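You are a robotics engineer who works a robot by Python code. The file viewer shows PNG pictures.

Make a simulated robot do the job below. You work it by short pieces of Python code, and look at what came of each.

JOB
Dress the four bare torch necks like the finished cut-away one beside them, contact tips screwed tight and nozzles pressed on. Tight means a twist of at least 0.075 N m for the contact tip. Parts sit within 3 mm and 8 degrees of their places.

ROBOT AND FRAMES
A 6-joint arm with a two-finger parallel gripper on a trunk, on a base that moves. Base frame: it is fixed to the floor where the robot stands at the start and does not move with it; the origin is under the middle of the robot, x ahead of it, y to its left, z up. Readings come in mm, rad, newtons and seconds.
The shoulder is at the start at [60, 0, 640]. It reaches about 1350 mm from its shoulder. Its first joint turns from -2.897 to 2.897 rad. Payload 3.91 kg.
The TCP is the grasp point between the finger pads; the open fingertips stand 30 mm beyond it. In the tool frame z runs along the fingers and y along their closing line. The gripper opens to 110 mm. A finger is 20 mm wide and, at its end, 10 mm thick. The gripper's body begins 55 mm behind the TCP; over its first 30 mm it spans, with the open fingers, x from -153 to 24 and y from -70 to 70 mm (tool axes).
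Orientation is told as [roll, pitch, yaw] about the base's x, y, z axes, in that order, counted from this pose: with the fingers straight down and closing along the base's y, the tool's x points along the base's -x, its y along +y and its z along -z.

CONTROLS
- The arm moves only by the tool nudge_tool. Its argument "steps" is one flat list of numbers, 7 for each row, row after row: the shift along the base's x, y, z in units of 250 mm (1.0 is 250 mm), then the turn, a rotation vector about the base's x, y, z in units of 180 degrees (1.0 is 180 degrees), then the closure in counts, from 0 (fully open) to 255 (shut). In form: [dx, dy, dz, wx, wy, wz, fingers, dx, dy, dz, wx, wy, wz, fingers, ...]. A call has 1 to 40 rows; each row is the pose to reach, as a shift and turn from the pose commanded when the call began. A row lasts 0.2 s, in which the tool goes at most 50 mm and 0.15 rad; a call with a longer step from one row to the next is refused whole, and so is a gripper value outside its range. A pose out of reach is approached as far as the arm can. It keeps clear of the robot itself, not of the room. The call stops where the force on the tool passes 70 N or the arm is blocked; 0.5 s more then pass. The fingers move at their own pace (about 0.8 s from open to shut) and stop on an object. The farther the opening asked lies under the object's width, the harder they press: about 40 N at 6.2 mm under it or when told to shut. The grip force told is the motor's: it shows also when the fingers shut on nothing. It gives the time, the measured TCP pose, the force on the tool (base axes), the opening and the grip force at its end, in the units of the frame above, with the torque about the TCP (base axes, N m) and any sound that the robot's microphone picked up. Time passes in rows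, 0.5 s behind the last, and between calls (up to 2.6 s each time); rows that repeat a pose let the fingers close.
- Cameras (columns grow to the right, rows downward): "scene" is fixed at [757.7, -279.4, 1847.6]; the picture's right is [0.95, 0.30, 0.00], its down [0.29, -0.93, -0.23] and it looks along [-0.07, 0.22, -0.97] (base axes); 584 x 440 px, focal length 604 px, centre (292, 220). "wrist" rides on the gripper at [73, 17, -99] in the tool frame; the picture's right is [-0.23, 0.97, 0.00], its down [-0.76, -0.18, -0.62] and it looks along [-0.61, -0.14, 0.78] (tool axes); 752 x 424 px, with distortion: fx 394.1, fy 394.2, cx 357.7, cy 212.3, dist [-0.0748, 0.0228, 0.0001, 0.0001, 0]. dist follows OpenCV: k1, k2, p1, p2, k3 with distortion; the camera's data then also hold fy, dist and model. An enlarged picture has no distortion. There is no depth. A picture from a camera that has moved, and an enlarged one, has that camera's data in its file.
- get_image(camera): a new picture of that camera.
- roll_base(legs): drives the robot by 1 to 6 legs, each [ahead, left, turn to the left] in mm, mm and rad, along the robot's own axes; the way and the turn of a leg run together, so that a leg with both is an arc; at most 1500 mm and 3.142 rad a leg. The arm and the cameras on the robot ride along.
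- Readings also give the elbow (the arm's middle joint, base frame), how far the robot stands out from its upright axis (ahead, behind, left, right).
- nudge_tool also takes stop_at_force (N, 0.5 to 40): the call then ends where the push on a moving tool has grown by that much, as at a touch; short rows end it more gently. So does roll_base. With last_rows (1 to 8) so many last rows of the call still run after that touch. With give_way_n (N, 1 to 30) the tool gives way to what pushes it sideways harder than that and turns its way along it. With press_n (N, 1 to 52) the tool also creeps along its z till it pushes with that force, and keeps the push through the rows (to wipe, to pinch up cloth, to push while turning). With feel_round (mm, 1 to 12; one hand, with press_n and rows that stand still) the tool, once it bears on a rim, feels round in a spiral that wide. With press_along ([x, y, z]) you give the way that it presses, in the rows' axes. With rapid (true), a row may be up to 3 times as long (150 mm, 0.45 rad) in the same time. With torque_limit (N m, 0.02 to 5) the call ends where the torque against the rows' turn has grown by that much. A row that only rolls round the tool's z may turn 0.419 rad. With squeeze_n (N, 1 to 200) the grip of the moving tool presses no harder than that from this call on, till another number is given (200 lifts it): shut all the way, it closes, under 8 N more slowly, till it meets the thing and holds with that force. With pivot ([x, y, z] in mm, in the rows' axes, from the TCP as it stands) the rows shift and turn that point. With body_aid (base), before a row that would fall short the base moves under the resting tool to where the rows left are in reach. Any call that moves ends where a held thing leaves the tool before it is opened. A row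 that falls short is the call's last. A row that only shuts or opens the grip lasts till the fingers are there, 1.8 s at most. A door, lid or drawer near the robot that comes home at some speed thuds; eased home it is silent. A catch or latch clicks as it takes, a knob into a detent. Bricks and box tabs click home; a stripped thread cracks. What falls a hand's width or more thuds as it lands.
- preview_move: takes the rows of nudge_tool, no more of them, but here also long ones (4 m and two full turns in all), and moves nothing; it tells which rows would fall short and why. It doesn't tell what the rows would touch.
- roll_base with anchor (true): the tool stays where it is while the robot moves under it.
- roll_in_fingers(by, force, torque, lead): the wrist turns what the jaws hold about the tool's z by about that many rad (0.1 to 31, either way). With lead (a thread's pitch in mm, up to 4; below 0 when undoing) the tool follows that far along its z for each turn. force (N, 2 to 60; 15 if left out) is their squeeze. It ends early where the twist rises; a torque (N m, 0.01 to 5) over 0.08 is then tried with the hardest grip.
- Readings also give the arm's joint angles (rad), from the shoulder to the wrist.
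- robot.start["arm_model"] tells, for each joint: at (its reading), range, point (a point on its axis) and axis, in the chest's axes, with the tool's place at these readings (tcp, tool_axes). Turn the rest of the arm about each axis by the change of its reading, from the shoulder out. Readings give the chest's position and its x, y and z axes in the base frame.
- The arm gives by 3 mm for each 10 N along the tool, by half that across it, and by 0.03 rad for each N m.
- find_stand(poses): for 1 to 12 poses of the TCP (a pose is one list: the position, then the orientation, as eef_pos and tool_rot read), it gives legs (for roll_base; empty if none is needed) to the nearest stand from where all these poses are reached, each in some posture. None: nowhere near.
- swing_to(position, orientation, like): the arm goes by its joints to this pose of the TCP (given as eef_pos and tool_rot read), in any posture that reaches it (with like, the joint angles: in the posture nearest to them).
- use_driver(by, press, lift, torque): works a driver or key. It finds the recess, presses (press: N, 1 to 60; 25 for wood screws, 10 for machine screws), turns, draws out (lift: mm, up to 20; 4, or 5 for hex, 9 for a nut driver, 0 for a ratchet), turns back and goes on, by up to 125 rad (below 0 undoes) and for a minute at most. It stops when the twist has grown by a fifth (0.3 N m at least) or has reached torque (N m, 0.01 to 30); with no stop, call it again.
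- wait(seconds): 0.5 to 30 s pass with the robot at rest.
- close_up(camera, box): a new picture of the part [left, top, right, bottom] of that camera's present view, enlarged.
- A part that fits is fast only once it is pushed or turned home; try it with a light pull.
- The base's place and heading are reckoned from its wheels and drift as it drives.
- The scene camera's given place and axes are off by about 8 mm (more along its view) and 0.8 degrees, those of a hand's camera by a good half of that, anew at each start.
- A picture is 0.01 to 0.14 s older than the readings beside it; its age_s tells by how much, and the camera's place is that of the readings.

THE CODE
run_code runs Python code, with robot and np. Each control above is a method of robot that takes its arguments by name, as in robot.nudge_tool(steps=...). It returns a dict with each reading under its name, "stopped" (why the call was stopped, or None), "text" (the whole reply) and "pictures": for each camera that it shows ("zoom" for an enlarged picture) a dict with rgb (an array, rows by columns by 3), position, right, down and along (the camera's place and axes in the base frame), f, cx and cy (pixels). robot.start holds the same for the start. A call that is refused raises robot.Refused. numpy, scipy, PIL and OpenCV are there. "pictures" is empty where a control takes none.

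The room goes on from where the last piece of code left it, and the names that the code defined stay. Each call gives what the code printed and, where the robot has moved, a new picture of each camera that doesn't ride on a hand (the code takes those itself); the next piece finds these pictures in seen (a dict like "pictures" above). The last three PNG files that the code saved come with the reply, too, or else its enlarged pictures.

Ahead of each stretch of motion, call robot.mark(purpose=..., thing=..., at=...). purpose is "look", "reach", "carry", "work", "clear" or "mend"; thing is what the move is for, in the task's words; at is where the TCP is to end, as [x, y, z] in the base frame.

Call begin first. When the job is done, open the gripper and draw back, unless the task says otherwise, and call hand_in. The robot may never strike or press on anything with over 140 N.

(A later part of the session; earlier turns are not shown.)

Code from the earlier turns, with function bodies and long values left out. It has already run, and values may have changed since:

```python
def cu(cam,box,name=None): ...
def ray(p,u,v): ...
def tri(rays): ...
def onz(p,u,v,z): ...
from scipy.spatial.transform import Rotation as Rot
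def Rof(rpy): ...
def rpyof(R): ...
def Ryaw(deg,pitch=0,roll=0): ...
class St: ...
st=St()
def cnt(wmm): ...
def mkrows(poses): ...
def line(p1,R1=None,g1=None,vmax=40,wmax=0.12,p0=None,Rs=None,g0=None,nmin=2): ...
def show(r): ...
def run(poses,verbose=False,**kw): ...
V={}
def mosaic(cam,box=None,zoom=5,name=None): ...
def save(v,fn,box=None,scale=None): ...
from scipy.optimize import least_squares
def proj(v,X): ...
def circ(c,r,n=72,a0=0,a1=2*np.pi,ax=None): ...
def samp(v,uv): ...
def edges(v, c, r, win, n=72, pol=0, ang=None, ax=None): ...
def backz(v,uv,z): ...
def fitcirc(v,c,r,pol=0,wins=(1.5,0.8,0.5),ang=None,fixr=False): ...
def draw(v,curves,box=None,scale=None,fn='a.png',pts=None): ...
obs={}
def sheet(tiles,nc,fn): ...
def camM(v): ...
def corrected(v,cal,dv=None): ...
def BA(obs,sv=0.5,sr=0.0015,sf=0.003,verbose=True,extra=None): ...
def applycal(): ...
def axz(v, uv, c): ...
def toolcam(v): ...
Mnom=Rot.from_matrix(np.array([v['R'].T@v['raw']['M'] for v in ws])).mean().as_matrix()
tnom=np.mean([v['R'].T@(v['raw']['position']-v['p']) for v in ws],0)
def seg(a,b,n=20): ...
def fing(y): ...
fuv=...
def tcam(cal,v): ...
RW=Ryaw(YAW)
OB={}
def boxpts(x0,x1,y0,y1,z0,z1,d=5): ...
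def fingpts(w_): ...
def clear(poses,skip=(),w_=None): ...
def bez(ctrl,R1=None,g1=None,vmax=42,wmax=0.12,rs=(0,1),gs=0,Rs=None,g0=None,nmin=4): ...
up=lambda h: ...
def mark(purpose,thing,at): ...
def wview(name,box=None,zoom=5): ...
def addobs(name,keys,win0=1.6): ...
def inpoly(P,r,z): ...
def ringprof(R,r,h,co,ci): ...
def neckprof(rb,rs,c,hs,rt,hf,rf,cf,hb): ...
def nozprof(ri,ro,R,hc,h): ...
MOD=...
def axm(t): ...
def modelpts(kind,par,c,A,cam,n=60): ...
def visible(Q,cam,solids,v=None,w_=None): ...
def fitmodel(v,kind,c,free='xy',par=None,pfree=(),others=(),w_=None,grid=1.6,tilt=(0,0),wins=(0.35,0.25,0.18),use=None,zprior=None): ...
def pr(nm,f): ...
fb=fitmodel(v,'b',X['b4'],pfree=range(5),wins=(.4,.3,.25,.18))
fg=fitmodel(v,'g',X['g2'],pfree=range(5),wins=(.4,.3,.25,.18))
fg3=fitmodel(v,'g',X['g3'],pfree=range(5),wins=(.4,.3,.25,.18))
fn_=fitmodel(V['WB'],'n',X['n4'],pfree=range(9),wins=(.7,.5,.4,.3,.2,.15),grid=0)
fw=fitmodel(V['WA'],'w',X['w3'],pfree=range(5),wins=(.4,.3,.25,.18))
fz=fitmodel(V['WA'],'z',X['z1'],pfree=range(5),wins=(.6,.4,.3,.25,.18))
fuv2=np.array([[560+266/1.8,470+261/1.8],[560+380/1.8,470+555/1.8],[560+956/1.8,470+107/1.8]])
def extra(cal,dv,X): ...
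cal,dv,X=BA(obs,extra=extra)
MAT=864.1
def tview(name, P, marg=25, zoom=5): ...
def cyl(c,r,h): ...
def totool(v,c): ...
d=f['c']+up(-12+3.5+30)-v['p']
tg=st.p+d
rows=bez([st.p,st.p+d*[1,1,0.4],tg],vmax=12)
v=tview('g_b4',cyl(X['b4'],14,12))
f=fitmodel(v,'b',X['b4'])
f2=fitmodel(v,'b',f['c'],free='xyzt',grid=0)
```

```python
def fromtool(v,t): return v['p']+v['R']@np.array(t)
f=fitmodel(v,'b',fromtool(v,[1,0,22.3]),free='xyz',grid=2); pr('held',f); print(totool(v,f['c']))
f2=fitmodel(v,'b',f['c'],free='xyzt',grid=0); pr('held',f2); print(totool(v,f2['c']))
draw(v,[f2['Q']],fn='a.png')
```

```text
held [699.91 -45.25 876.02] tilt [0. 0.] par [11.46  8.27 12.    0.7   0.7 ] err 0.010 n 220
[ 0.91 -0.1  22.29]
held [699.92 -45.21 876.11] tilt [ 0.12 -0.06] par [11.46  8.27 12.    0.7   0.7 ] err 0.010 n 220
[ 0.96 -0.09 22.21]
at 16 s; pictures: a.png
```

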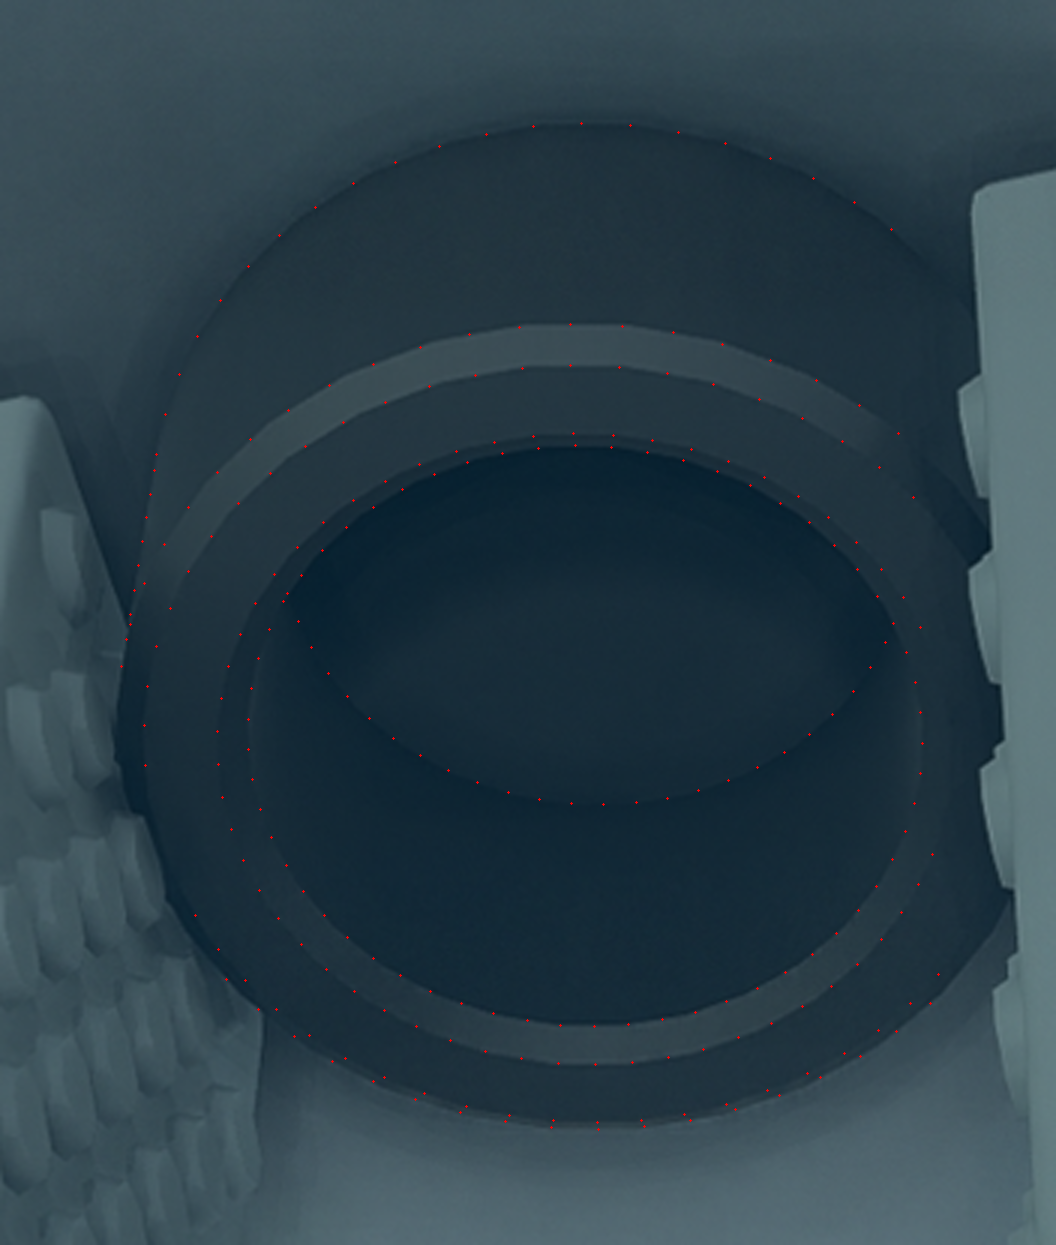

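```python
H={}  # held part: kind, top-centre in tool frame
H.update(kind='b',t=totool(v,f['c']),h=12)
def carry_rows(nk,gap,R1=None,top=None):
    R1=RW if R1 is None else R1
    top=X[nk][2] if top is None else top
    tg=np.array([*X[nk][:2],top+gap+H['h']])-R1@H['t']
    a=st.p.copy(); a[2]=tg[2]+25
    return bez([st.p,a,a*0.6+0.4*np.array([tg[0],tg[1],a[2]+20]),tg+up(55),tg],R1,rs=(0.15,0.85)),tg
def heldclear(rows,R_,skip=()):
    best=(1e9,)
    for i,(p,R,g) in enumerate(rows):
        c=p+R@(H['t']+[0,0,H['h']])
        for k,(x,y,r,zt) in OB.items():
            if k in skip: continue
            a=np.hypot(c[0]-x,c[1]-y)-r-R_; b=c[2]-zt
            d=max(a,b) if a<0 and b<0 else np.hypot(max(a,0),max(b,0))
            if d<best[0]: best=(round(float(d),1),k,i)
    return best
del OB['b4']
rows,tg=carry_rows('n4',10); print(len(rows),clear(rows,w_=23),heldclear(rows,11.5)); print(np.array([r[0] for r in rows]))
mark('carry','black insulator sleeve',tg-up(47))
r=run(rows)
def align(name,nk,others=(),fn='a.png',use=None,ngrid=2.4):
    p=np.array(st.last['eef_pos']); R=Rof(st.last['tool_rot'])
    v=tview(name,np.concatenate([cyl(p+R@H['t'],14,H['h']),cyl(X[nk],15,50)]),marg=8)
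    fh=fitmodel(v,H['kind'],fromtool(v,H['t']),free='xyzt',grid=0.6,wins=(0.4,0.3,0.2,0.18))
    occ=[(H['kind'],fh['par'],fh['c'],axm(fh['tilt']),0.5)]
    fk=fitmodel(v,'n',X[nk],free='xyz',grid=ngrid,others=occ+list(others),wins=(0.5,0.4,0.3,0.2),use=use)
    bot=fh['c']-axm(fh['tilt'])@up(H['h']); d=fk['c']-bot
    print('held tool',totool(v,fh['c']),'tilt',np.degrees(fh['tilt']),'e %.3f %d'%(fh['err'],fh['n']),'| neck-X',fk['c']-X[nk],'e %.3f %d'%(fk['err'],fk['n']),'| read-cmd',v['p']-st.p,'| move',d)
    draw(v,[fh['Q'],fk['Q']],fn=fn); return d,fh,fk,v
d,fh,fk,v=align('a_b4','n4')
```

```text
14 {'body': (25.9, 'z1', 0), 'fing': (15.3, 'n4', 13)} (10.0, 'n4', 13)
[[ 699.33  -46.07  903.11]
 [ 699.67  -46.34  918.66]
 [ 701.11  -47.43  942.48]
 [ 705.02  -50.42  972.62]
 [ 713.54  -56.92 1006.46]
 [ 729.24  -68.9  1039.82]
 [ 752.92  -86.98 1067.11]
 [ 781.71 -108.95 1085.12]
 [ 811.64 -131.79 1094.61]
 [ 839.79 -153.28 1097.23]
 [ 863.86 -171.65 1093.71]
 [ 880.94 -184.68 1083.75]
 [ 887.36 -189.58 1070.78]
 [ 887.83 -189.94 1065.27]]
t 19.1 pos [888.3, -190.5, 1066.8] rot [0.002, -0.002, -1.454] F [-0.3, 0.9, -0.7] M [0.0, -0.01, -0.03] w 21.9 gf 12.0 stop None
held tool [ 0.93 -0.09 22.25] tilt [-0.09 -0.1 ] e 0.012 216 | neck-X [-0.49  1.08 -1.12] e 0.040 331 | read-cmd [-0.48  0.49 -0.4 ] | move [ -0.03   0.58 -10.76]
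at 19 s; pictures: scene, a.png
```

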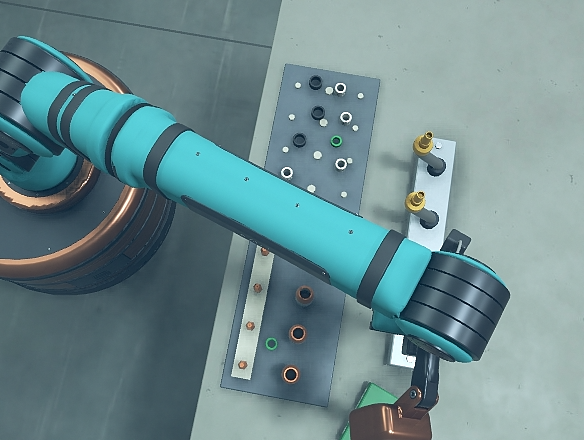

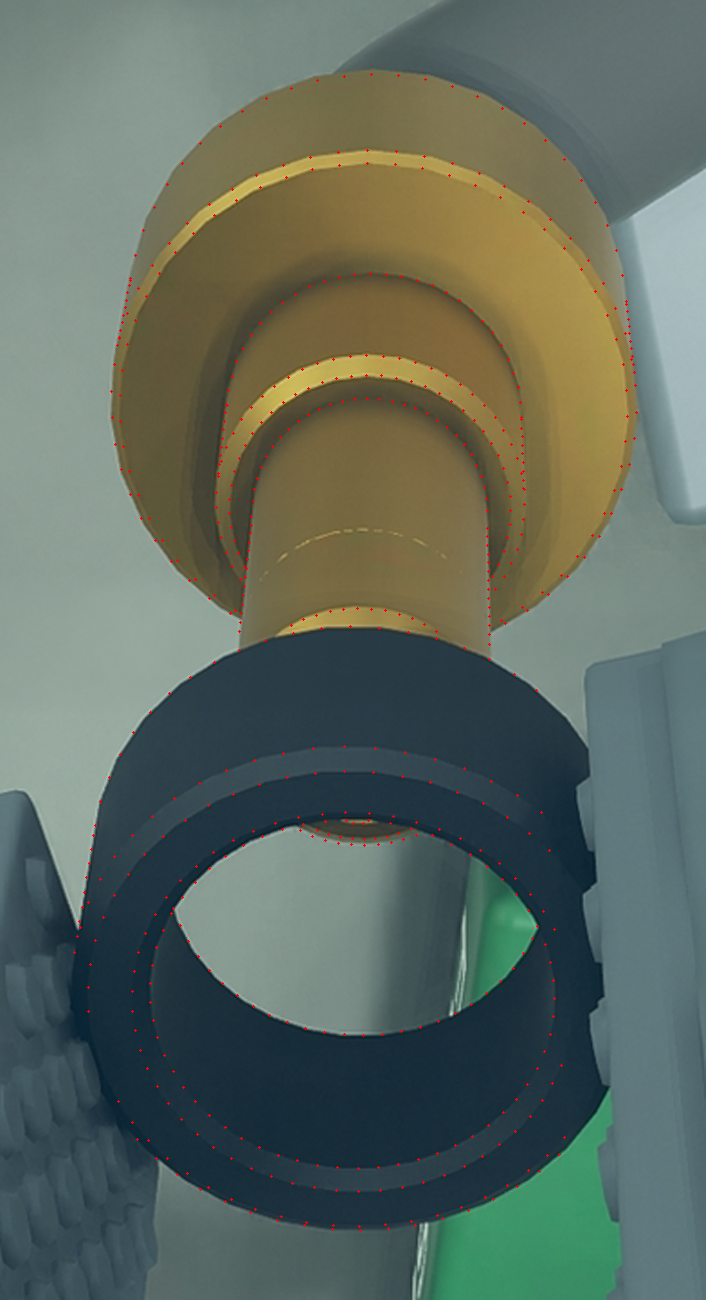

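```python
dd=d+up(-24.75+3)
rows=bez([st.p,st.p+dd*[1,1,0.25],st.p+dd*[1,1,0.5],st.p+dd],vmax=10)
r=run(rows,stop_at_force=5)
d,fh,fk,v=align('a2_b4','n4')
```

```text
t 21.3 pos [887.7, -191.8, 1034.6] rot [0.0, 0.002, -1.452] F [0.2, 0.7, -0.6] M [-0.03, 0.04, 0.0] w 21.9 gf 11.8 stop None
held tool [ 0.89 -0.1  22.32] tilt [ 0.14 -0.09] e 0.012 185 | neck-X [ 1.16 -1.18 -1.68] e 0.036 300 | read-cmd [-0.07 -2.69  0.12] | move [ 1.24  0.83 20.73]
at 21 s; pictures: scene, a.png
```

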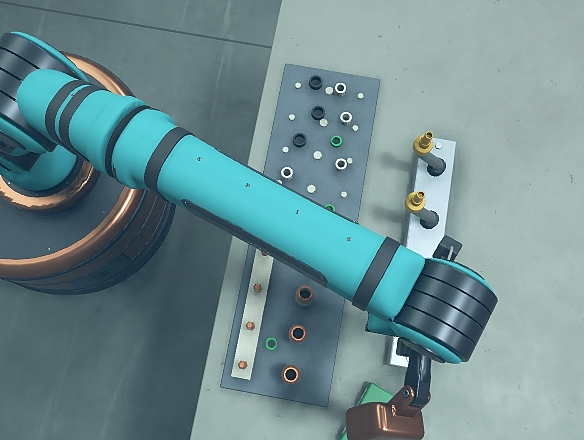

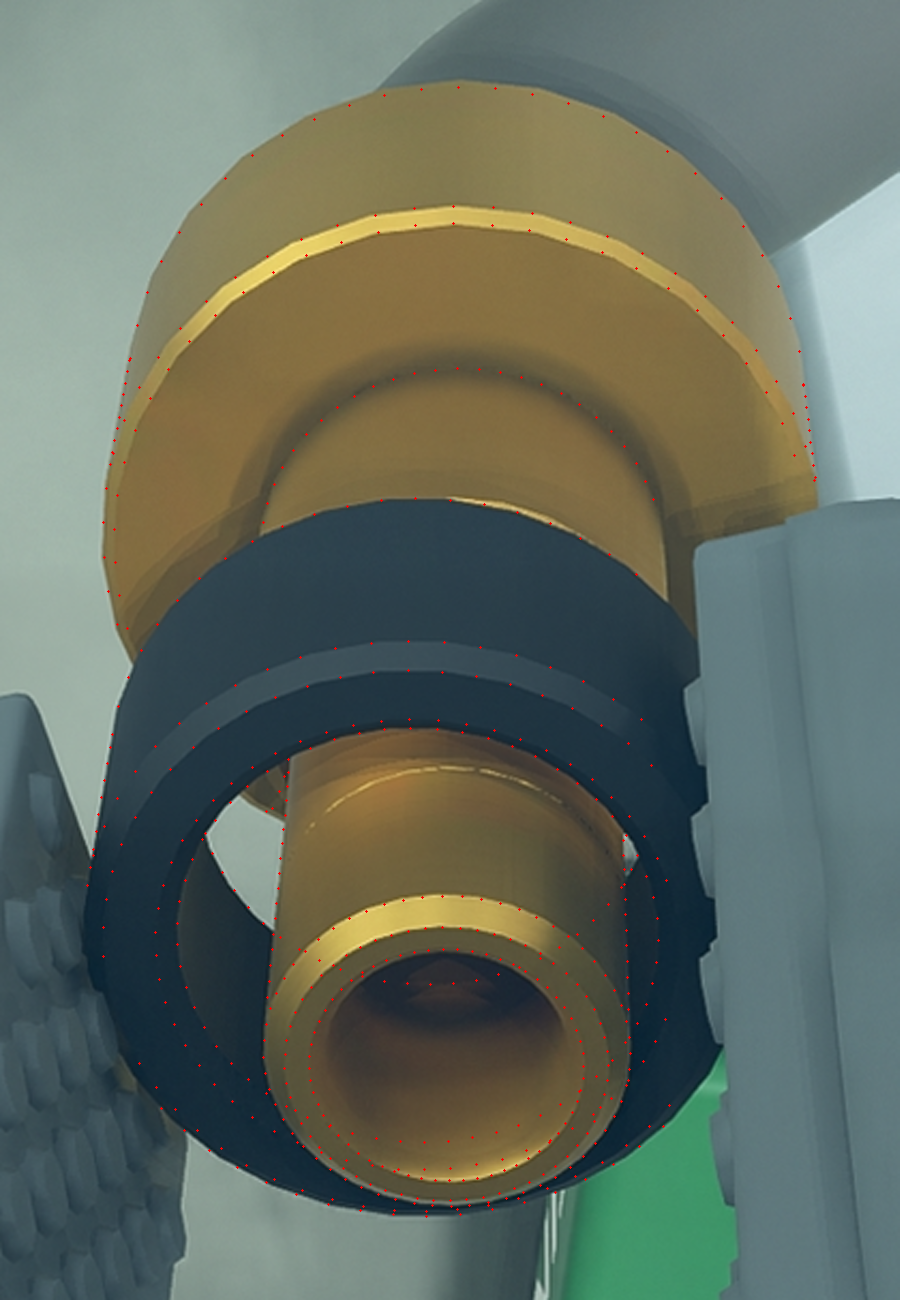

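```python
LOG=[]
def logit(v,fk,ref):
    e=v['p']-(fk['c']-ref)-st.p; LOG.append((st.p.copy(),e,st.last['joint angles'],np.array(st.last['eef_pos'])-st.p)); print('true-cmd',e,'q',st.last['joint angles'])
logit(v,fk,X['n4'])
dd=np.array([d[0],d[1],-3.0])
r=run(line(st.p+dd))
d,fh,fk,v=align('a3_b4','n4'); logit(v,fk,X['n4'])
```

```text
true-cmd [-1.23 -1.51  1.8 ] q [0.229, 0.452, 0.0, 1.035, 0.003, 1.649, 1.225]
t 22.5 pos [888.0, -191.2, 1031.9] rot [0.0, 0.002, -1.454] F [1.7, 0.2, -0.5] M [-0.02, 0.04, 0.0] w 21.9 gf 11.8 stop None
held tool [ 0.91 -0.1  22.28] tilt [ 0.13 -0.15] e 0.014 160 | neck-X [-1.1   0.94 -1.46] e 0.036 312 | read-cmd [-2.03 -0.4   0.01] | move [-0.32 -0.18 24.03]
true-cmd [-0.94 -1.34  1.47] q [0.227, 0.452, 0.0, 1.04, 0.002, 1.642, 1.227]
at 23 s; pictures: scene, a.png
```

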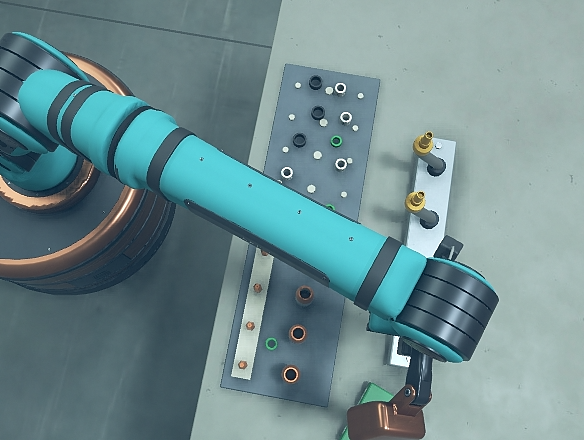

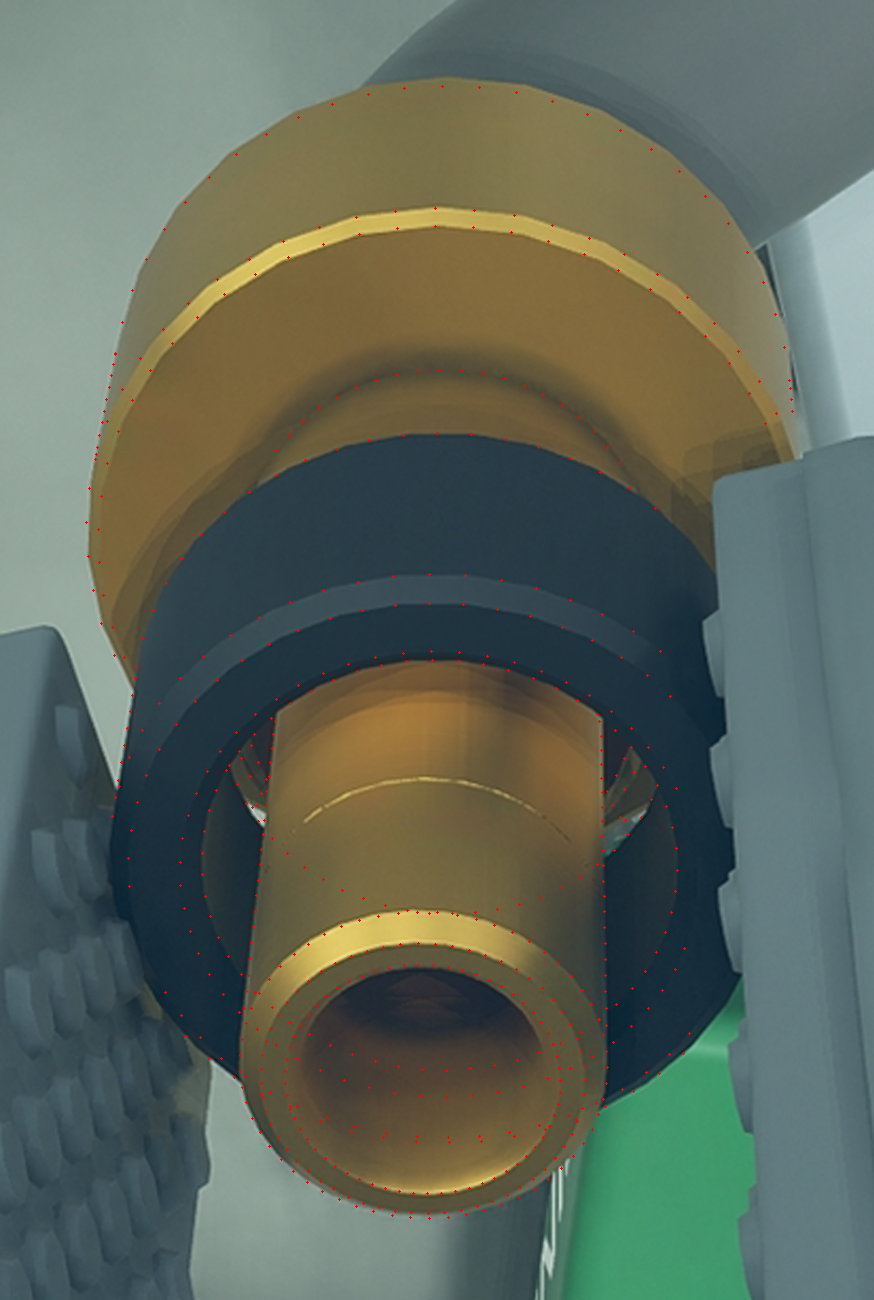

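```python
dd=np.array([d[0],d[1],d[2]-36.8-1.0])
rows=bez([st.p,st.p+dd*[1,1,0.1],st.p+dd*[1,1,0.4],st.p+dd],vmax=4)
r=run(rows,stop_at_force=5,verbose=True)
d,fh,fk,v=align('a4_b4','n4'); logit(v,fk,X['n4'])
```

```text
clock: 24.3
eef_pos: [887.0, -190.1, 1020.2]
tool_rot: [0.002, 0.0, -1.454]
wrist_force: [0.9, -1.0, 4.7]
moment: [-0.05, 0.01, -0.03]
grip_width: 21.9
grip_force: 12.3
joint angles: [0.227, 0.449, 0.0, 1.072, 0.002, 1.616, 1.227]
elbow: [353.4, -65.6, 1156.5]
joints allow a turn about the tool's z of: [1.745, -4.189]
robot x, y, heading: [-3.8, 0.7, -0.001]
stands out: [945.0, 305.0, 305.0, 351.0]
chest position: [62.5, -1.4, 639.3]
chest axes: [[1.0, 0.0, -0.0048], [0.0, 1.0, 0.001], [0.0048, -0.001, 1.0]]
held tool [ 0.87 -0.1  22.3 ] tilt [ 0.16 -0.  ] e 0.014 150 | neck-X [-0.4  -0.45 -0.46] e 0.040 360 | read-cmd [-1.42 -1.71  2.26] | move [ 0.16 -0.03 36.57]
true-cmd [-1.03 -1.26  2.72] q [0.227, 0.449, 0.0, 1.072, 0.002, 1.616, 1.227]
at 24 s; pictures: scene, a.png
```

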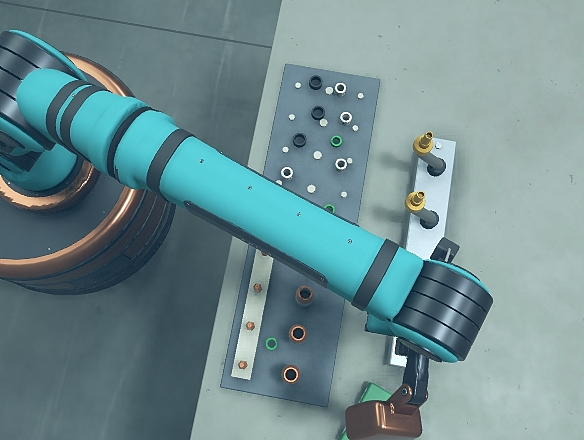

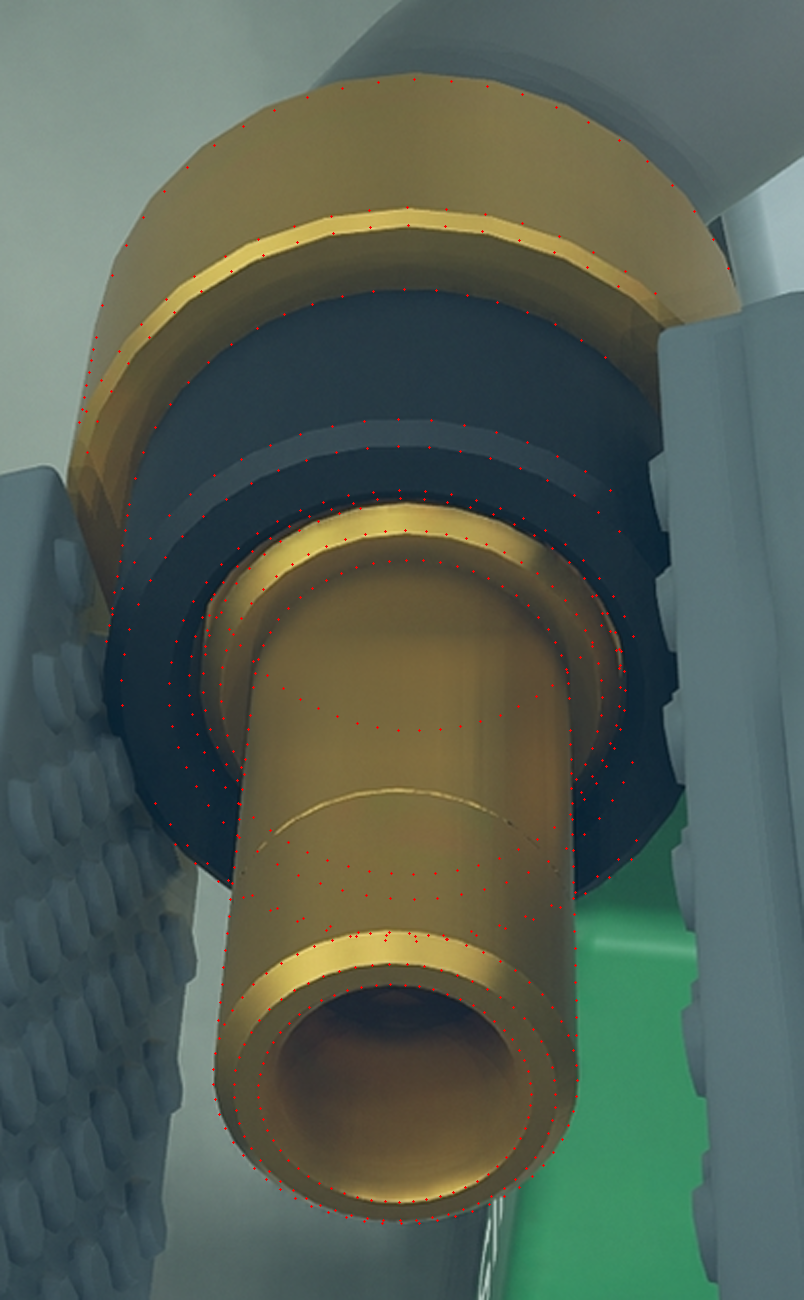

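```python
def release(thing,w_,ztop,dxy=(0,0)):
    tg=np.array([st.p[0]+dxy[0],st.p[1]+dxy[1],ztop+30+9])
    mark('clear',thing,tg); g=cnt(w_)
    return run([(st.p+up(0.0),st.R,g)]+line(tg,g1=g,vmax=22))
def reach(k,thing,w_,tipz,R1=None,gap=9,go=True):
    R1=RW if R1 is None else R1
    hv=np.array([*X[k][:2],X[k][2]+gap+30])
    a=st.p+up(25); b=np.array([hv[0],hv[1],max(st.p[2]+10,hv[2]+60)])
    rows=bez([st.p,a*0.75+0.25*np.array([hv[0],hv[1],a[2]]),b,hv+up(70),hv],R1,cnt(w_),rs=(0.05,0.8),gs=0.1)
    c=clear(rows); print('reach',k,len(rows),c)
    assert c['body'][0]>10 and c['fing'][0]>5
    if not go: return rows
    mark('reach',thing,[hv[0],hv[1],tipz+30]); r=run(rows)
    return look(k)
def look(k):
    hh={'b':12,'w':16,'g':8,'z':68}[k[0]]
    v=tview('h_'+k,cyl(X[k],15,hh),marg=8); f=fitmodel(v,k[0],X[k],free='xyz',grid=3,wins=(0.5,0.4,0.3,0.2))
    print(k,'fit-X',f['c']-X[k],'e %.3f %d'%(f['err'],f['n']),'in tool',totool(v,f['c'])); logit(v,f,X[k]); draw(v,[f['Q']],fn='b.png',scale=1)
    return v,f
def grasp(k,v,f,above,sq=15,comp=(0,0,0)):
    hh={'b':12,'w':16,'g':8,'z':68}[k[0]]
    assert f['err']<0.05 and np.abs(f['c']-X[k]).max()<4.5
    d=f['c']+up(-hh+above+30)-v['p']+np.array(comp)
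    rows=bez([st.p,st.p+d*[1,1,0.4],st.p+d],vmax=9,nmin=3); rows.append((st.p+d,st.R,255))
    r=run(rows,squeeze_n=sq)
    t0=np.array([0,0,30-hh+above]); p=np.array(r['eef_pos']); R=Rof(r['tool_rot'])
    v=tview('g_'+k,cyl(p+R@t0,15,hh),marg=8); f=fitmodel(v,k[0],fromtool(v,t0),free='xyz',grid=2.6,wins=(0.5,0.4,0.3,0.2))
    f=fitmodel(v,k[0],f['c'],free='xyzt',grid=0.5)
    H.update(kind=k[0],t=totool(v,f['c']),h=hh); print('held',H['t'],'tilt',np.degrees(f['tilt']),'e %.3f %d'%(f['err'],f['n'])); draw(v,[f['Q']],fn='c.png',scale=1)
    OB.pop(k,None)
BL='black insulator sleeve'
release(BL,35,1021)
v,f=reach('b3',BL,35,MAT+4)
```

```text
t 26.6 pos [888.6, -189.2, 1061.8] rot [0.0, 0.002, -1.454] F [-0.3, 0.5, 0.3] M [-0.01, 0.0, 0.01] w 35.0 gf 0.1 stop None
reach b3 16 {'body': (50.4, 'z1', 15), 'fing': (10.8, 'b3', 15)}
t 30.9 pos [665.5, 73.2, 917.1] rot [0.001, -0.002, -1.456] F [-0.4, -0.2, 0.4] M [0.0, 0.03, 0.0] w 35.0 gf 0.1 stop None
b3 fit-X [0.59 0.42 1.13] e 0.010 263 in tool [-0.37  2.26 41.  ]
true-cmd [-2.3   0.12  2.  ] q [-0.12, 0.035, 0.0, 1.815, -0.002, 1.288, 1.576]
at 31 s; pictures: scene, b.png
```

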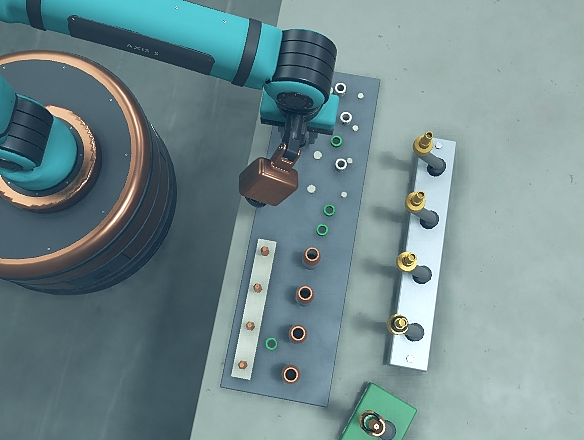

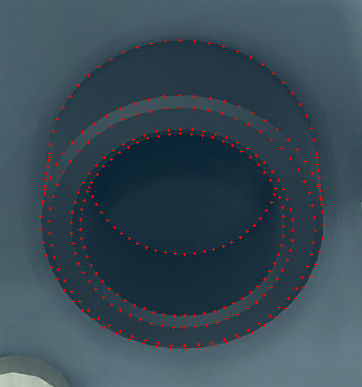

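```python
grasp('b3',v,f,4)
def carry(nk,thing,gap,sink,R1=None,top=None,off=(0,0,0),**kw):
    rows,tg=carry_rows(nk,gap,R1,top)
    n=len(rows); rows=[(p+np.array(off)*(i+1)/n,R,g) for i,(p,R,g) in enumerate(rows)]
    c=clear(rows,w_=st.last['grip_width']); hc=heldclear(rows,{'b':11.5,'w':9.5,'g':9.5,'z':14.2,'t':7}[H['kind']]); print('carry',len(rows),c,hc)
    assert c['body'][0]>10 and c['fing'][0]>1.5 and hc[0]>2
    mark('carry',thing,tg-up(gap+sink)); return run(rows)
carry('n3',BL,7,36.8)
d,fh,fk,v=align('a_b3','n3',ngrid=3); logit(v,fk,X['n3'])
```

```text
t 33.7 pos [667.8, 71.9, 897.3] rot [0.002, 0.0, -1.456] F [-0.4, -0.9, -0.1] M [0.02, 0.01, -0.01] w 22.2 gf 12.4 stop None
held [ 0.76 -0.08 20.3 ] tilt [ 0.12 -0.14] e 0.009 224
carry 15 {'body': (40.7, 'z1', 0), 'fing': (5.8, 'p7', 0)} (7.0, 'n3', 14)
t 37.6 pos [875.4, -100.2, 1060.6] rot [0.003, 0.0, -1.452] F [-0.7, -0.1, -0.5] M [0.02, 0.06, 0.0] w 22.2 gf 12.5 stop None
held tool [ 0.72 -0.09 20.39] tilt [ 0.12 -0.32] e 0.011 225 | neck-X [ 0.99  1.53 -0.86] e 0.039 321 | read-cmd [-0.32  0.64  0.39] | move [ 1.17  0.85 -8.17]
true-cmd [-1.31 -0.89  1.26] q [0.124, 0.405, 0.0, 1.058, 0.002, 1.67, 1.328]
at 38 s; pictures: scene, c.png, a.png
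```

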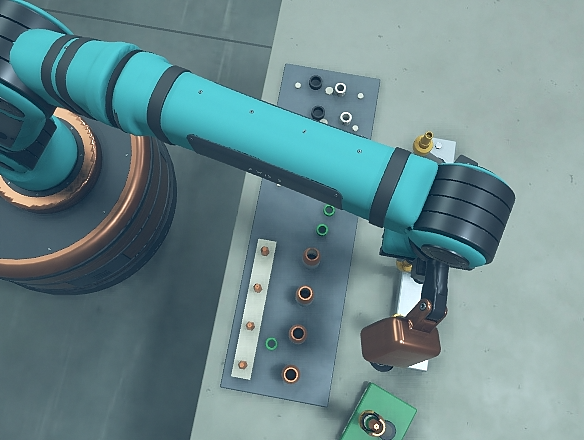

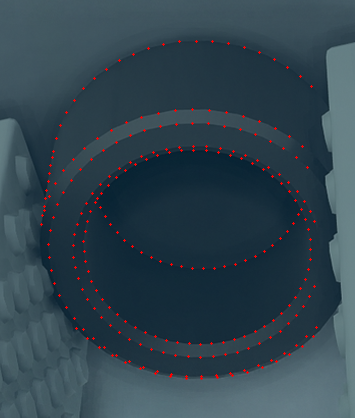

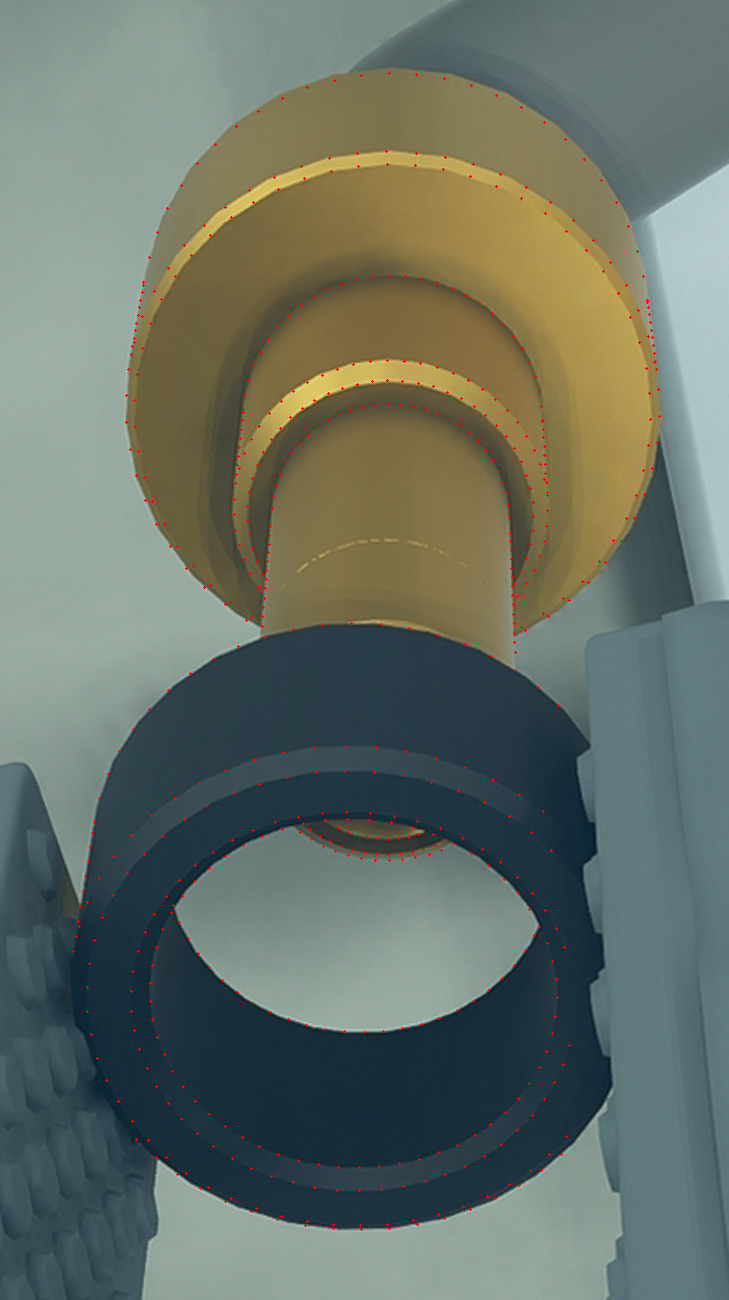

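```python
def lower(d,depth,force=5,vmax=10,early=0.25):
    dd=np.array([d[0],d[1],d[2]-depth])
    rows=bez([st.p,st.p+dd*[1,1,early],st.p+dd*[1,1,max(0.5,early)],st.p+dd],vmax=vmax,nmin=3)
    return run(rows,stop_at_force=force)
r=lower(d,24.75-2)
d,fh,fk,v=align('a2_b3','n3',ngrid=3); logit(v,fk,X['n3'])
```

```text
t 39.8 pos [877.1, -101.8, 1029.3] rot [0.005, -0.003, -1.451] F [0.4, 0.6, -0.3] M [0.0, 0.05, 0.02] w 22.2 gf 11.8 stop None
held tool [ 0.74 -0.09 20.33] tilt [-0.15 -0.2 ] e 0.014 168 | neck-X [ 0.49 -1.06 -1.08] e 0.047 311 | read-cmd [-1.1  -2.41  0.41] | move [ 0.33  0.61 22.46]
true-cmd [-1.58 -1.35  1.49] q [0.122, 0.398, 0.0, 1.127, -0.002, 1.609, 1.33]
at 40 s; pictures: scene, a.png
```

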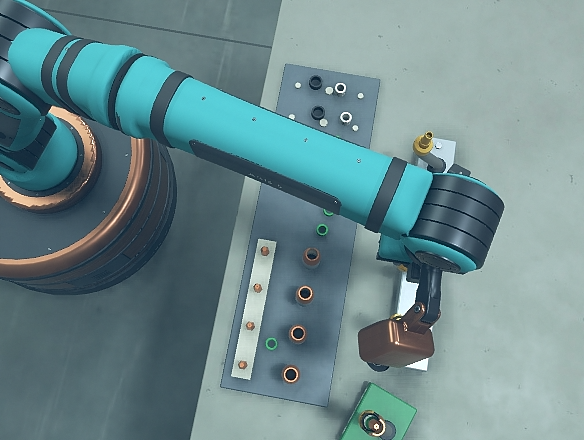

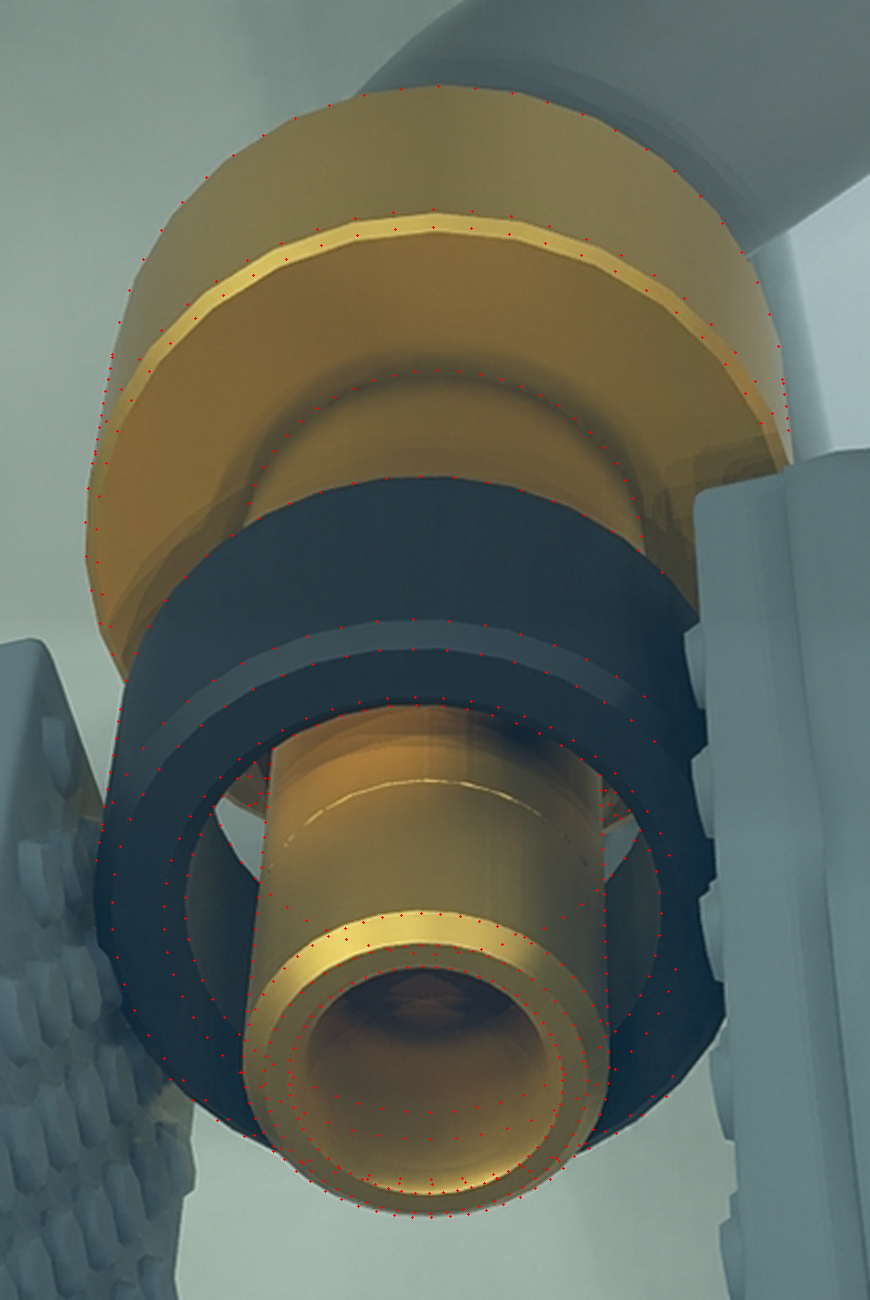

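```python
for nm,nk,t in [('a_b4','n4',[0.93,-0.09,22.25]),('a2_b4','n4',[0.93,-0.09,22.25]),('a3_b4','n4',[0.93,-0.09,22.25]),('a_b3','n3',H['t']),('a2_b3','n3',H['t'])]:
    vv=V[nm]; occ=[('b',MOD['b'][1],fromtool(vv,t),np.eye(3),0.5)]
    f0=fitmodel(vv,'n',X[nk],free='xyz',grid=3,others=occ,wins=(0.5,0.4,0.3,0.2))
    p0=np.array(MOD['n'][1]); p0[6]=14.14
    f1=fitmodel(vv,'n',f0['c'],free='xyzt',par=p0,pfree=[0,1,2,3,4,5,7,8],grid=0,others=occ,wins=(0.4,0.3,0.2,0.15)); pr(nm,f1); print('   ',f1['c']-f0['c'])
vv=V['WB']; f1=fitmodel(vv,'n',X['n4'],free='xyzt',pfree=[0,1,2,3,4,5,7,8],grid=0.5,wins=(0.4,0.3,0.2,0.15)); pr('WB',f1)
```

```text
a_b4 [ 887.14 -187.96 1019.87] tilt [-0.01  0.02] par [ 4.46  5.97  0.75 24.75  7.93 36.8  14.14  0.49 49.6 ] err 0.031 n 322
    [ 0.01 -0.    0.  ]
a2_b4 [ 888.78 -190.17 1019.34] tilt [ 0.14 -0.  ] par [ 4.49  5.99  0.73 24.83  7.8  36.35 14.14  0.51 49.82] err 0.017 n 303
    [0.01 0.05 0.05]
a3_b4 [ 886.54 -187.85 1019.91] tilt [-0.1  -0.13] par [ 4.44  5.98  0.73 25.1   7.68 36.64 14.14  0.51 50.33] err 0.018 n 311
    [0.01 0.25 0.39]
a_b3 [ 878.22  -97.95 1020.19] tilt [-0.   -0.01] par [ 4.46  5.97  0.75 24.75  7.93 36.8  14.14  0.48 49.6 ] err 0.031 n 310
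    [-0.01 -0.    0.  ]
a2_b3 [ 877.79 -100.08 1020.68] tilt [-0.56  0.01] par [ 4.42  5.99  0.72 25.12  7.73 36.64 14.14  0.51 50.29] err 0.020 n 314
    [0.06 0.46 0.7 ]
WB [ 887.6  -189.04 1020.97] tilt [ 0.03 -0.13] par [ 4.46  5.99  0.72 24.72  7.94 36.78 14.14  0.48 49.61] err 0.033 n 439
at 40 s; pictures: none, as the robot has not moved
```

```python
def modelpts(kind,par,c,A,cam,n=60):
    P=MOD[kind][0](*par); P0=MOD[kind][0](*MOD[kind][1]); t=np.linspace(0,2*np.pi,n,endpoint=False); Q=[];T=[];I=[]
    o=A.T@(cam-c)
    for i,(r,z) in enumerate(P):
        if P0[i][0]<=0 or (kind=='n' and i>9) or (kind=='z' and i>3): continue
        Q.append(np.stack([r*np.cos(t),r*np.sin(t),z+0*t],-1)); T.append(np.stack([-np.sin(t),np.cos(t),0*t],-1)); I+=[i]*n
    for i in range(len(P)-1):
        (r1,z1),(r2,z2)=P[i],P[i+1]; h0=P0[i][1]-P0[i+1][1]
        if h0>4 and P0[i][0]>0 and P0[i+1][0]>=P0[i][0]-0.3:
            s=np.linspace(0.1,0.9,int(h0/1.2)); k=(r2-r1)/(z2-z1)
            re=r1+k*(o[2]-z1); a0=np.arctan2(o[1],o[0]); da=np.arccos(np.clip(re/np.hypot(o[0],o[1]),-1,1))
            for sg in(1,-1):
                a=a0+sg*da; rr=r1+s*(r2-r1)
                Q.append(np.stack([rr*np.cos(a),rr*np.sin(a),z1+s*(z2-z1)],-1)); tt=np.array([(r2-r1)*np.cos(a),(r2-r1)*np.sin(a),z2-z1]); T.append(np.tile(tt/np.linalg.norm(tt),(len(s),1))); I+=[100+i]*len(s)
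    return np.concatenate(Q)@A.T+c,np.concatenate(T)@A.T,np.array(I)
def neckprof(rb,rs,c,hs,rt,hf,rf,cf,hb,c2): return [(rb,0),(rs-c,0),(rs,-c),(rs,-hs),(rt-c2,-hs),(rt,-hs-c2),(rt,-hf),(rf-cf,-hf),(rf,-hf-cf),(rf,-hb),(-1,-hb),(-1,-10),(rb,-10)]
MOD['n']=[neckprof,[4.46,5.98,0.73,24.9,7.85,36.8,14.14,0.5,50.0,0.72]]
for nm,nk,t in [('a_b4','n4',[0.93,-0.09,22.25]),('a2_b4','n4',[0.93,-0.09,22.25]),('a_b3','n3',H['t']),('a2_b3','n3',H['t']),('WB','n4',[0,0,-50])]:
    vv=V[nm]; occ=[('b',MOD['b'][1],fromtool(vv,t),np.eye(3),0.5)]
    f0=fitmodel(vv,'n',X[nk],free='xyz',grid=3,others=occ,wins=(0.5,0.4,0.3,0.2))
    f1=fitmodel(vv,'n',f0['c'],free='xyzt',pfree=[0,1,2,3,4,5,7,8,9],grid=0,others=occ,wins=(0.5,0.4,0.3,0.2,0.15)); pr(nm,f1); print('   ',f1['c']-f0['c'])
    if nm=='a_b4': draw(vv,[f1['Q']],fn='a.png')
```

```text
a_b4 [ 887.17 -187.94 1018.99] tilt [0.08 0.06] par [ 4.76  5.97 -0.   23.6   7.97 35.66 14.14  0.51 49.16  0.81] err 0.017 n 346
    [ 0.03 -0.1  -1.18]
a2_b4 [ 888.82 -189.94 1019.69] tilt [-0.09  0.02] par [ 4.48  5.97  0.72 26.88  7.71 36.43 14.14  0.51 50.02 -0.14] err 0.018 n 304
    [0.04 0.22 0.32]
a_b3 [ 878.12  -98.08 1018.81] tilt [ 0.37 -0.24] par [ 5.09  5.97  0.12 23.24  7.97 35.15 14.14  0.5  48.5   0.8 ] err 0.019 n 335
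    [-0.13 -0.21 -1.53]
a2_b3 [ 877.74 -100.37 1020.16] tilt [-0.16 -0.05] par [ 4.5   6.    0.73 27.05  7.72 36.28 14.14  0.51 49.7   0.91] err 0.018 n 309
    [0.05 0.44 0.52]
WB [ 887.5  -189.06 1021.04] tilt [ 0.04 -0.11] par [ 4.46  5.99  0.72 24.51  7.98 36.59 14.14  0.5  50.14  0.81] err 0.021 n 478
    [-0.23 -0.03  0.18]
at 40 s; pictures: a.png
```

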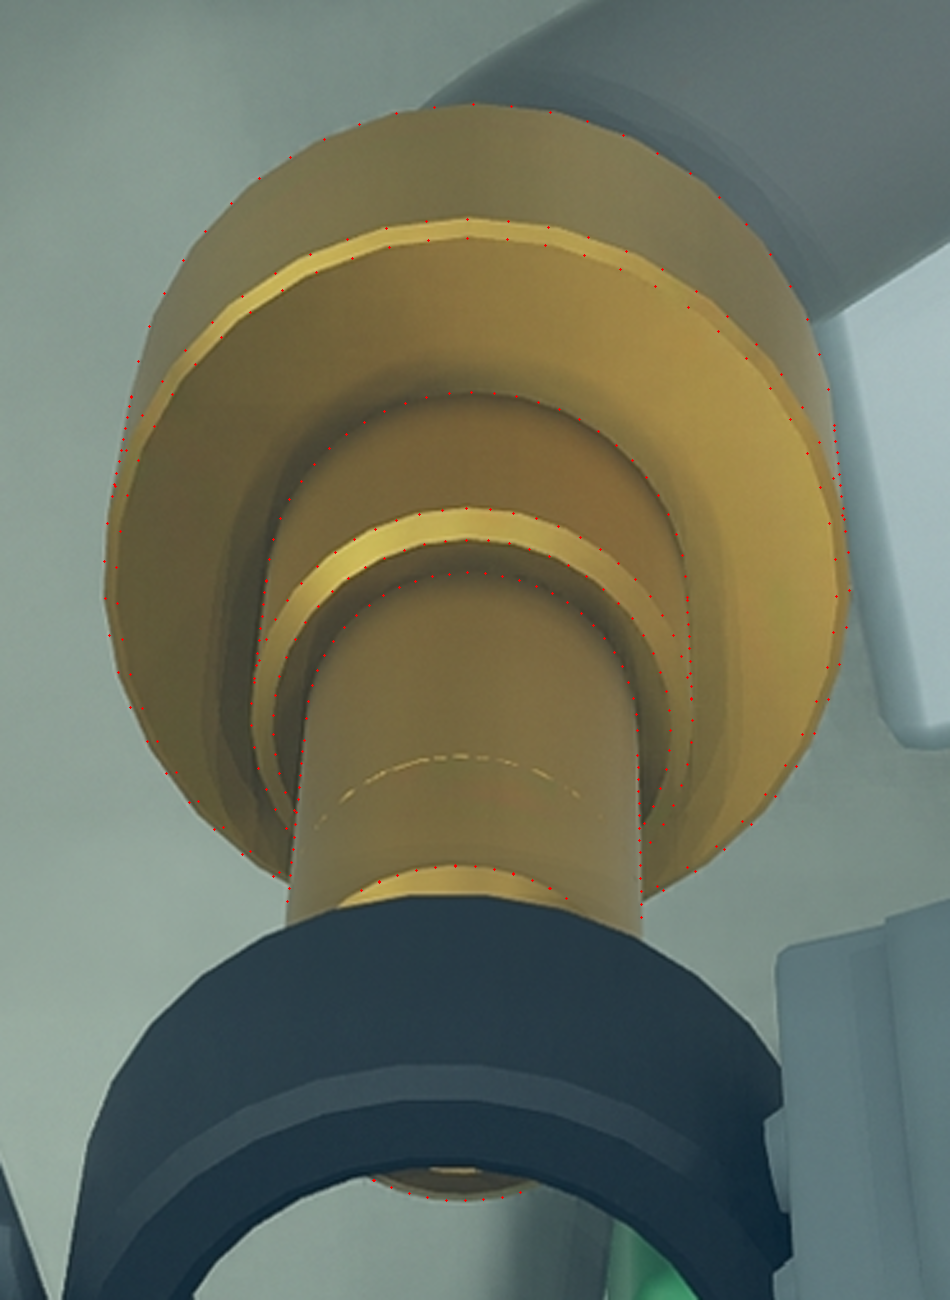

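```python
MOD['n'][1]=[4.46,5.98,0.72,24.5,7.97,36.5,14.14,0.5,50.05,0.8]
def analyse(v,nk,others=(),fn='a.png',use=None,ngrid=3):
    fh=fitmodel(v,H['kind'],fromtool(v,H['t']),free='xyzt',grid=0.6,wins=(0.4,0.3,0.2,0.18))
    occ=[(H['kind'],fh['par'],fh['c'],axm(fh['tilt']),0.5)]
    fk=fitmodel(v,'n',X[nk],free='xyz',grid=ngrid,others=occ+list(others),wins=(0.5,0.4,0.3,0.2),use=use)
    oth=[(a,b,c+fk['c']-X[nk],A,e) for a,b,c,A,e in others]
    fk=fitmodel(v,'n',fk['c'],free='xyz',grid=0.4,others=occ+oth,wins=(0.4,0.3,0.2,0.15),use=use)
    bot=fh['c']-axm(fh['tilt'])@up(H['h']); d=fk['c']-bot
    print('held tool',totool(v,fh['c']),'tilt',np.degrees(fh['tilt']),'e %.3f %d'%(fh['err'],fh['n']),'| neck-X',fk['c']-X[nk],'e %.3f %d'%(fk['err'],fk['n']),'| move',d)
    draw(v,[fh['Q'],fk['Q']],fn=fn,scale=1); return d,fh,fk,v
def align(name,nk,**kw):
    p=np.array(st.last['eef_pos']); R=Rof(st.last['tool_rot'])
    v=tview(name,np.concatenate([cyl(p+R@H['t'],14,H['h']),cyl(X[nk],15,50)]),marg=8)
    out=analyse(v,nk,**kw); logit(v,out[2],X[nk]); return out
analyse(V['a_b3'],'n3')
d,fh,fk,v=analyse(V['a2_b3'],'n3')
```

```text
held tool [ 0.72 -0.09 20.39] tilt [ 0.12 -0.32] e 0.011 225 | neck-X [ 1.    1.64 -0.75] e 0.028 330 | move [ 1.19  0.95 -8.05]
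held tool [ 0.74 -0.09 20.33] tilt [-0.15 -0.2 ] e 0.014 168 | neck-X [ 0.47 -1.2  -1.27] e 0.039 300 | move [ 0.31  0.47 22.27]
at 40 s; pictures: a.png
```

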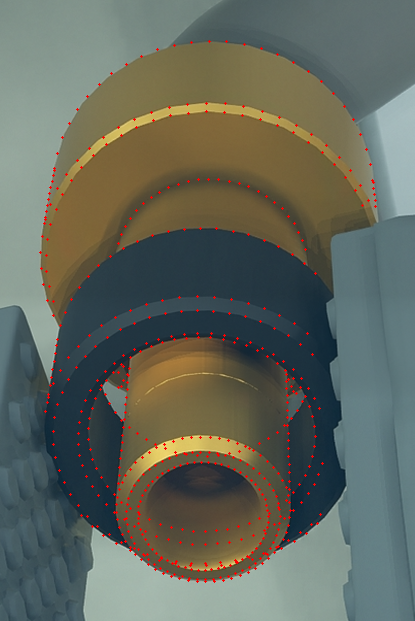

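```python
def seat(d,depth,over=0.8,force=5,vmax=4):
    dd=np.array([d[0],d[1],d[2]-depth-over])
    rows=[(st.p+[d[0],d[1],-0.5],st.R,st.g)]+line(st.p+dd,p0=st.p+[d[0],d[1],-0.5],vmax=vmax)
    return run(rows,stop_at_force=force)
r=seat(d,36.5)
d,fh,fk,v=align('a3_b3','n3')
```

```text
t 42.3 pos [878.2, -99.3, 1016.5] rot [0.001, -0.002, -1.453] F [-0.2, 0.2, 1.9] M [-0.07, 0.02, 0.01] w 22.2 gf 12.2 stop stopped in row 7: the force on the tool changed by as much as was asked; the commanded pose now lies on the row's line, as far along as the tool got
held tool [ 0.72 -0.09 20.4 ] tilt [0.14 0.13] e 0.016 150 | neck-X [ 0.48  0.45 -0.62] e 0.030 349 | move [-0.25 -0.13 36.6 ]
true-cmd [-1.13 -1.2   2.44] q [0.122, 0.398, 0.0, 1.152, 0.0, 1.588, 1.33]
at 42 s; pictures: scene, a.png
```

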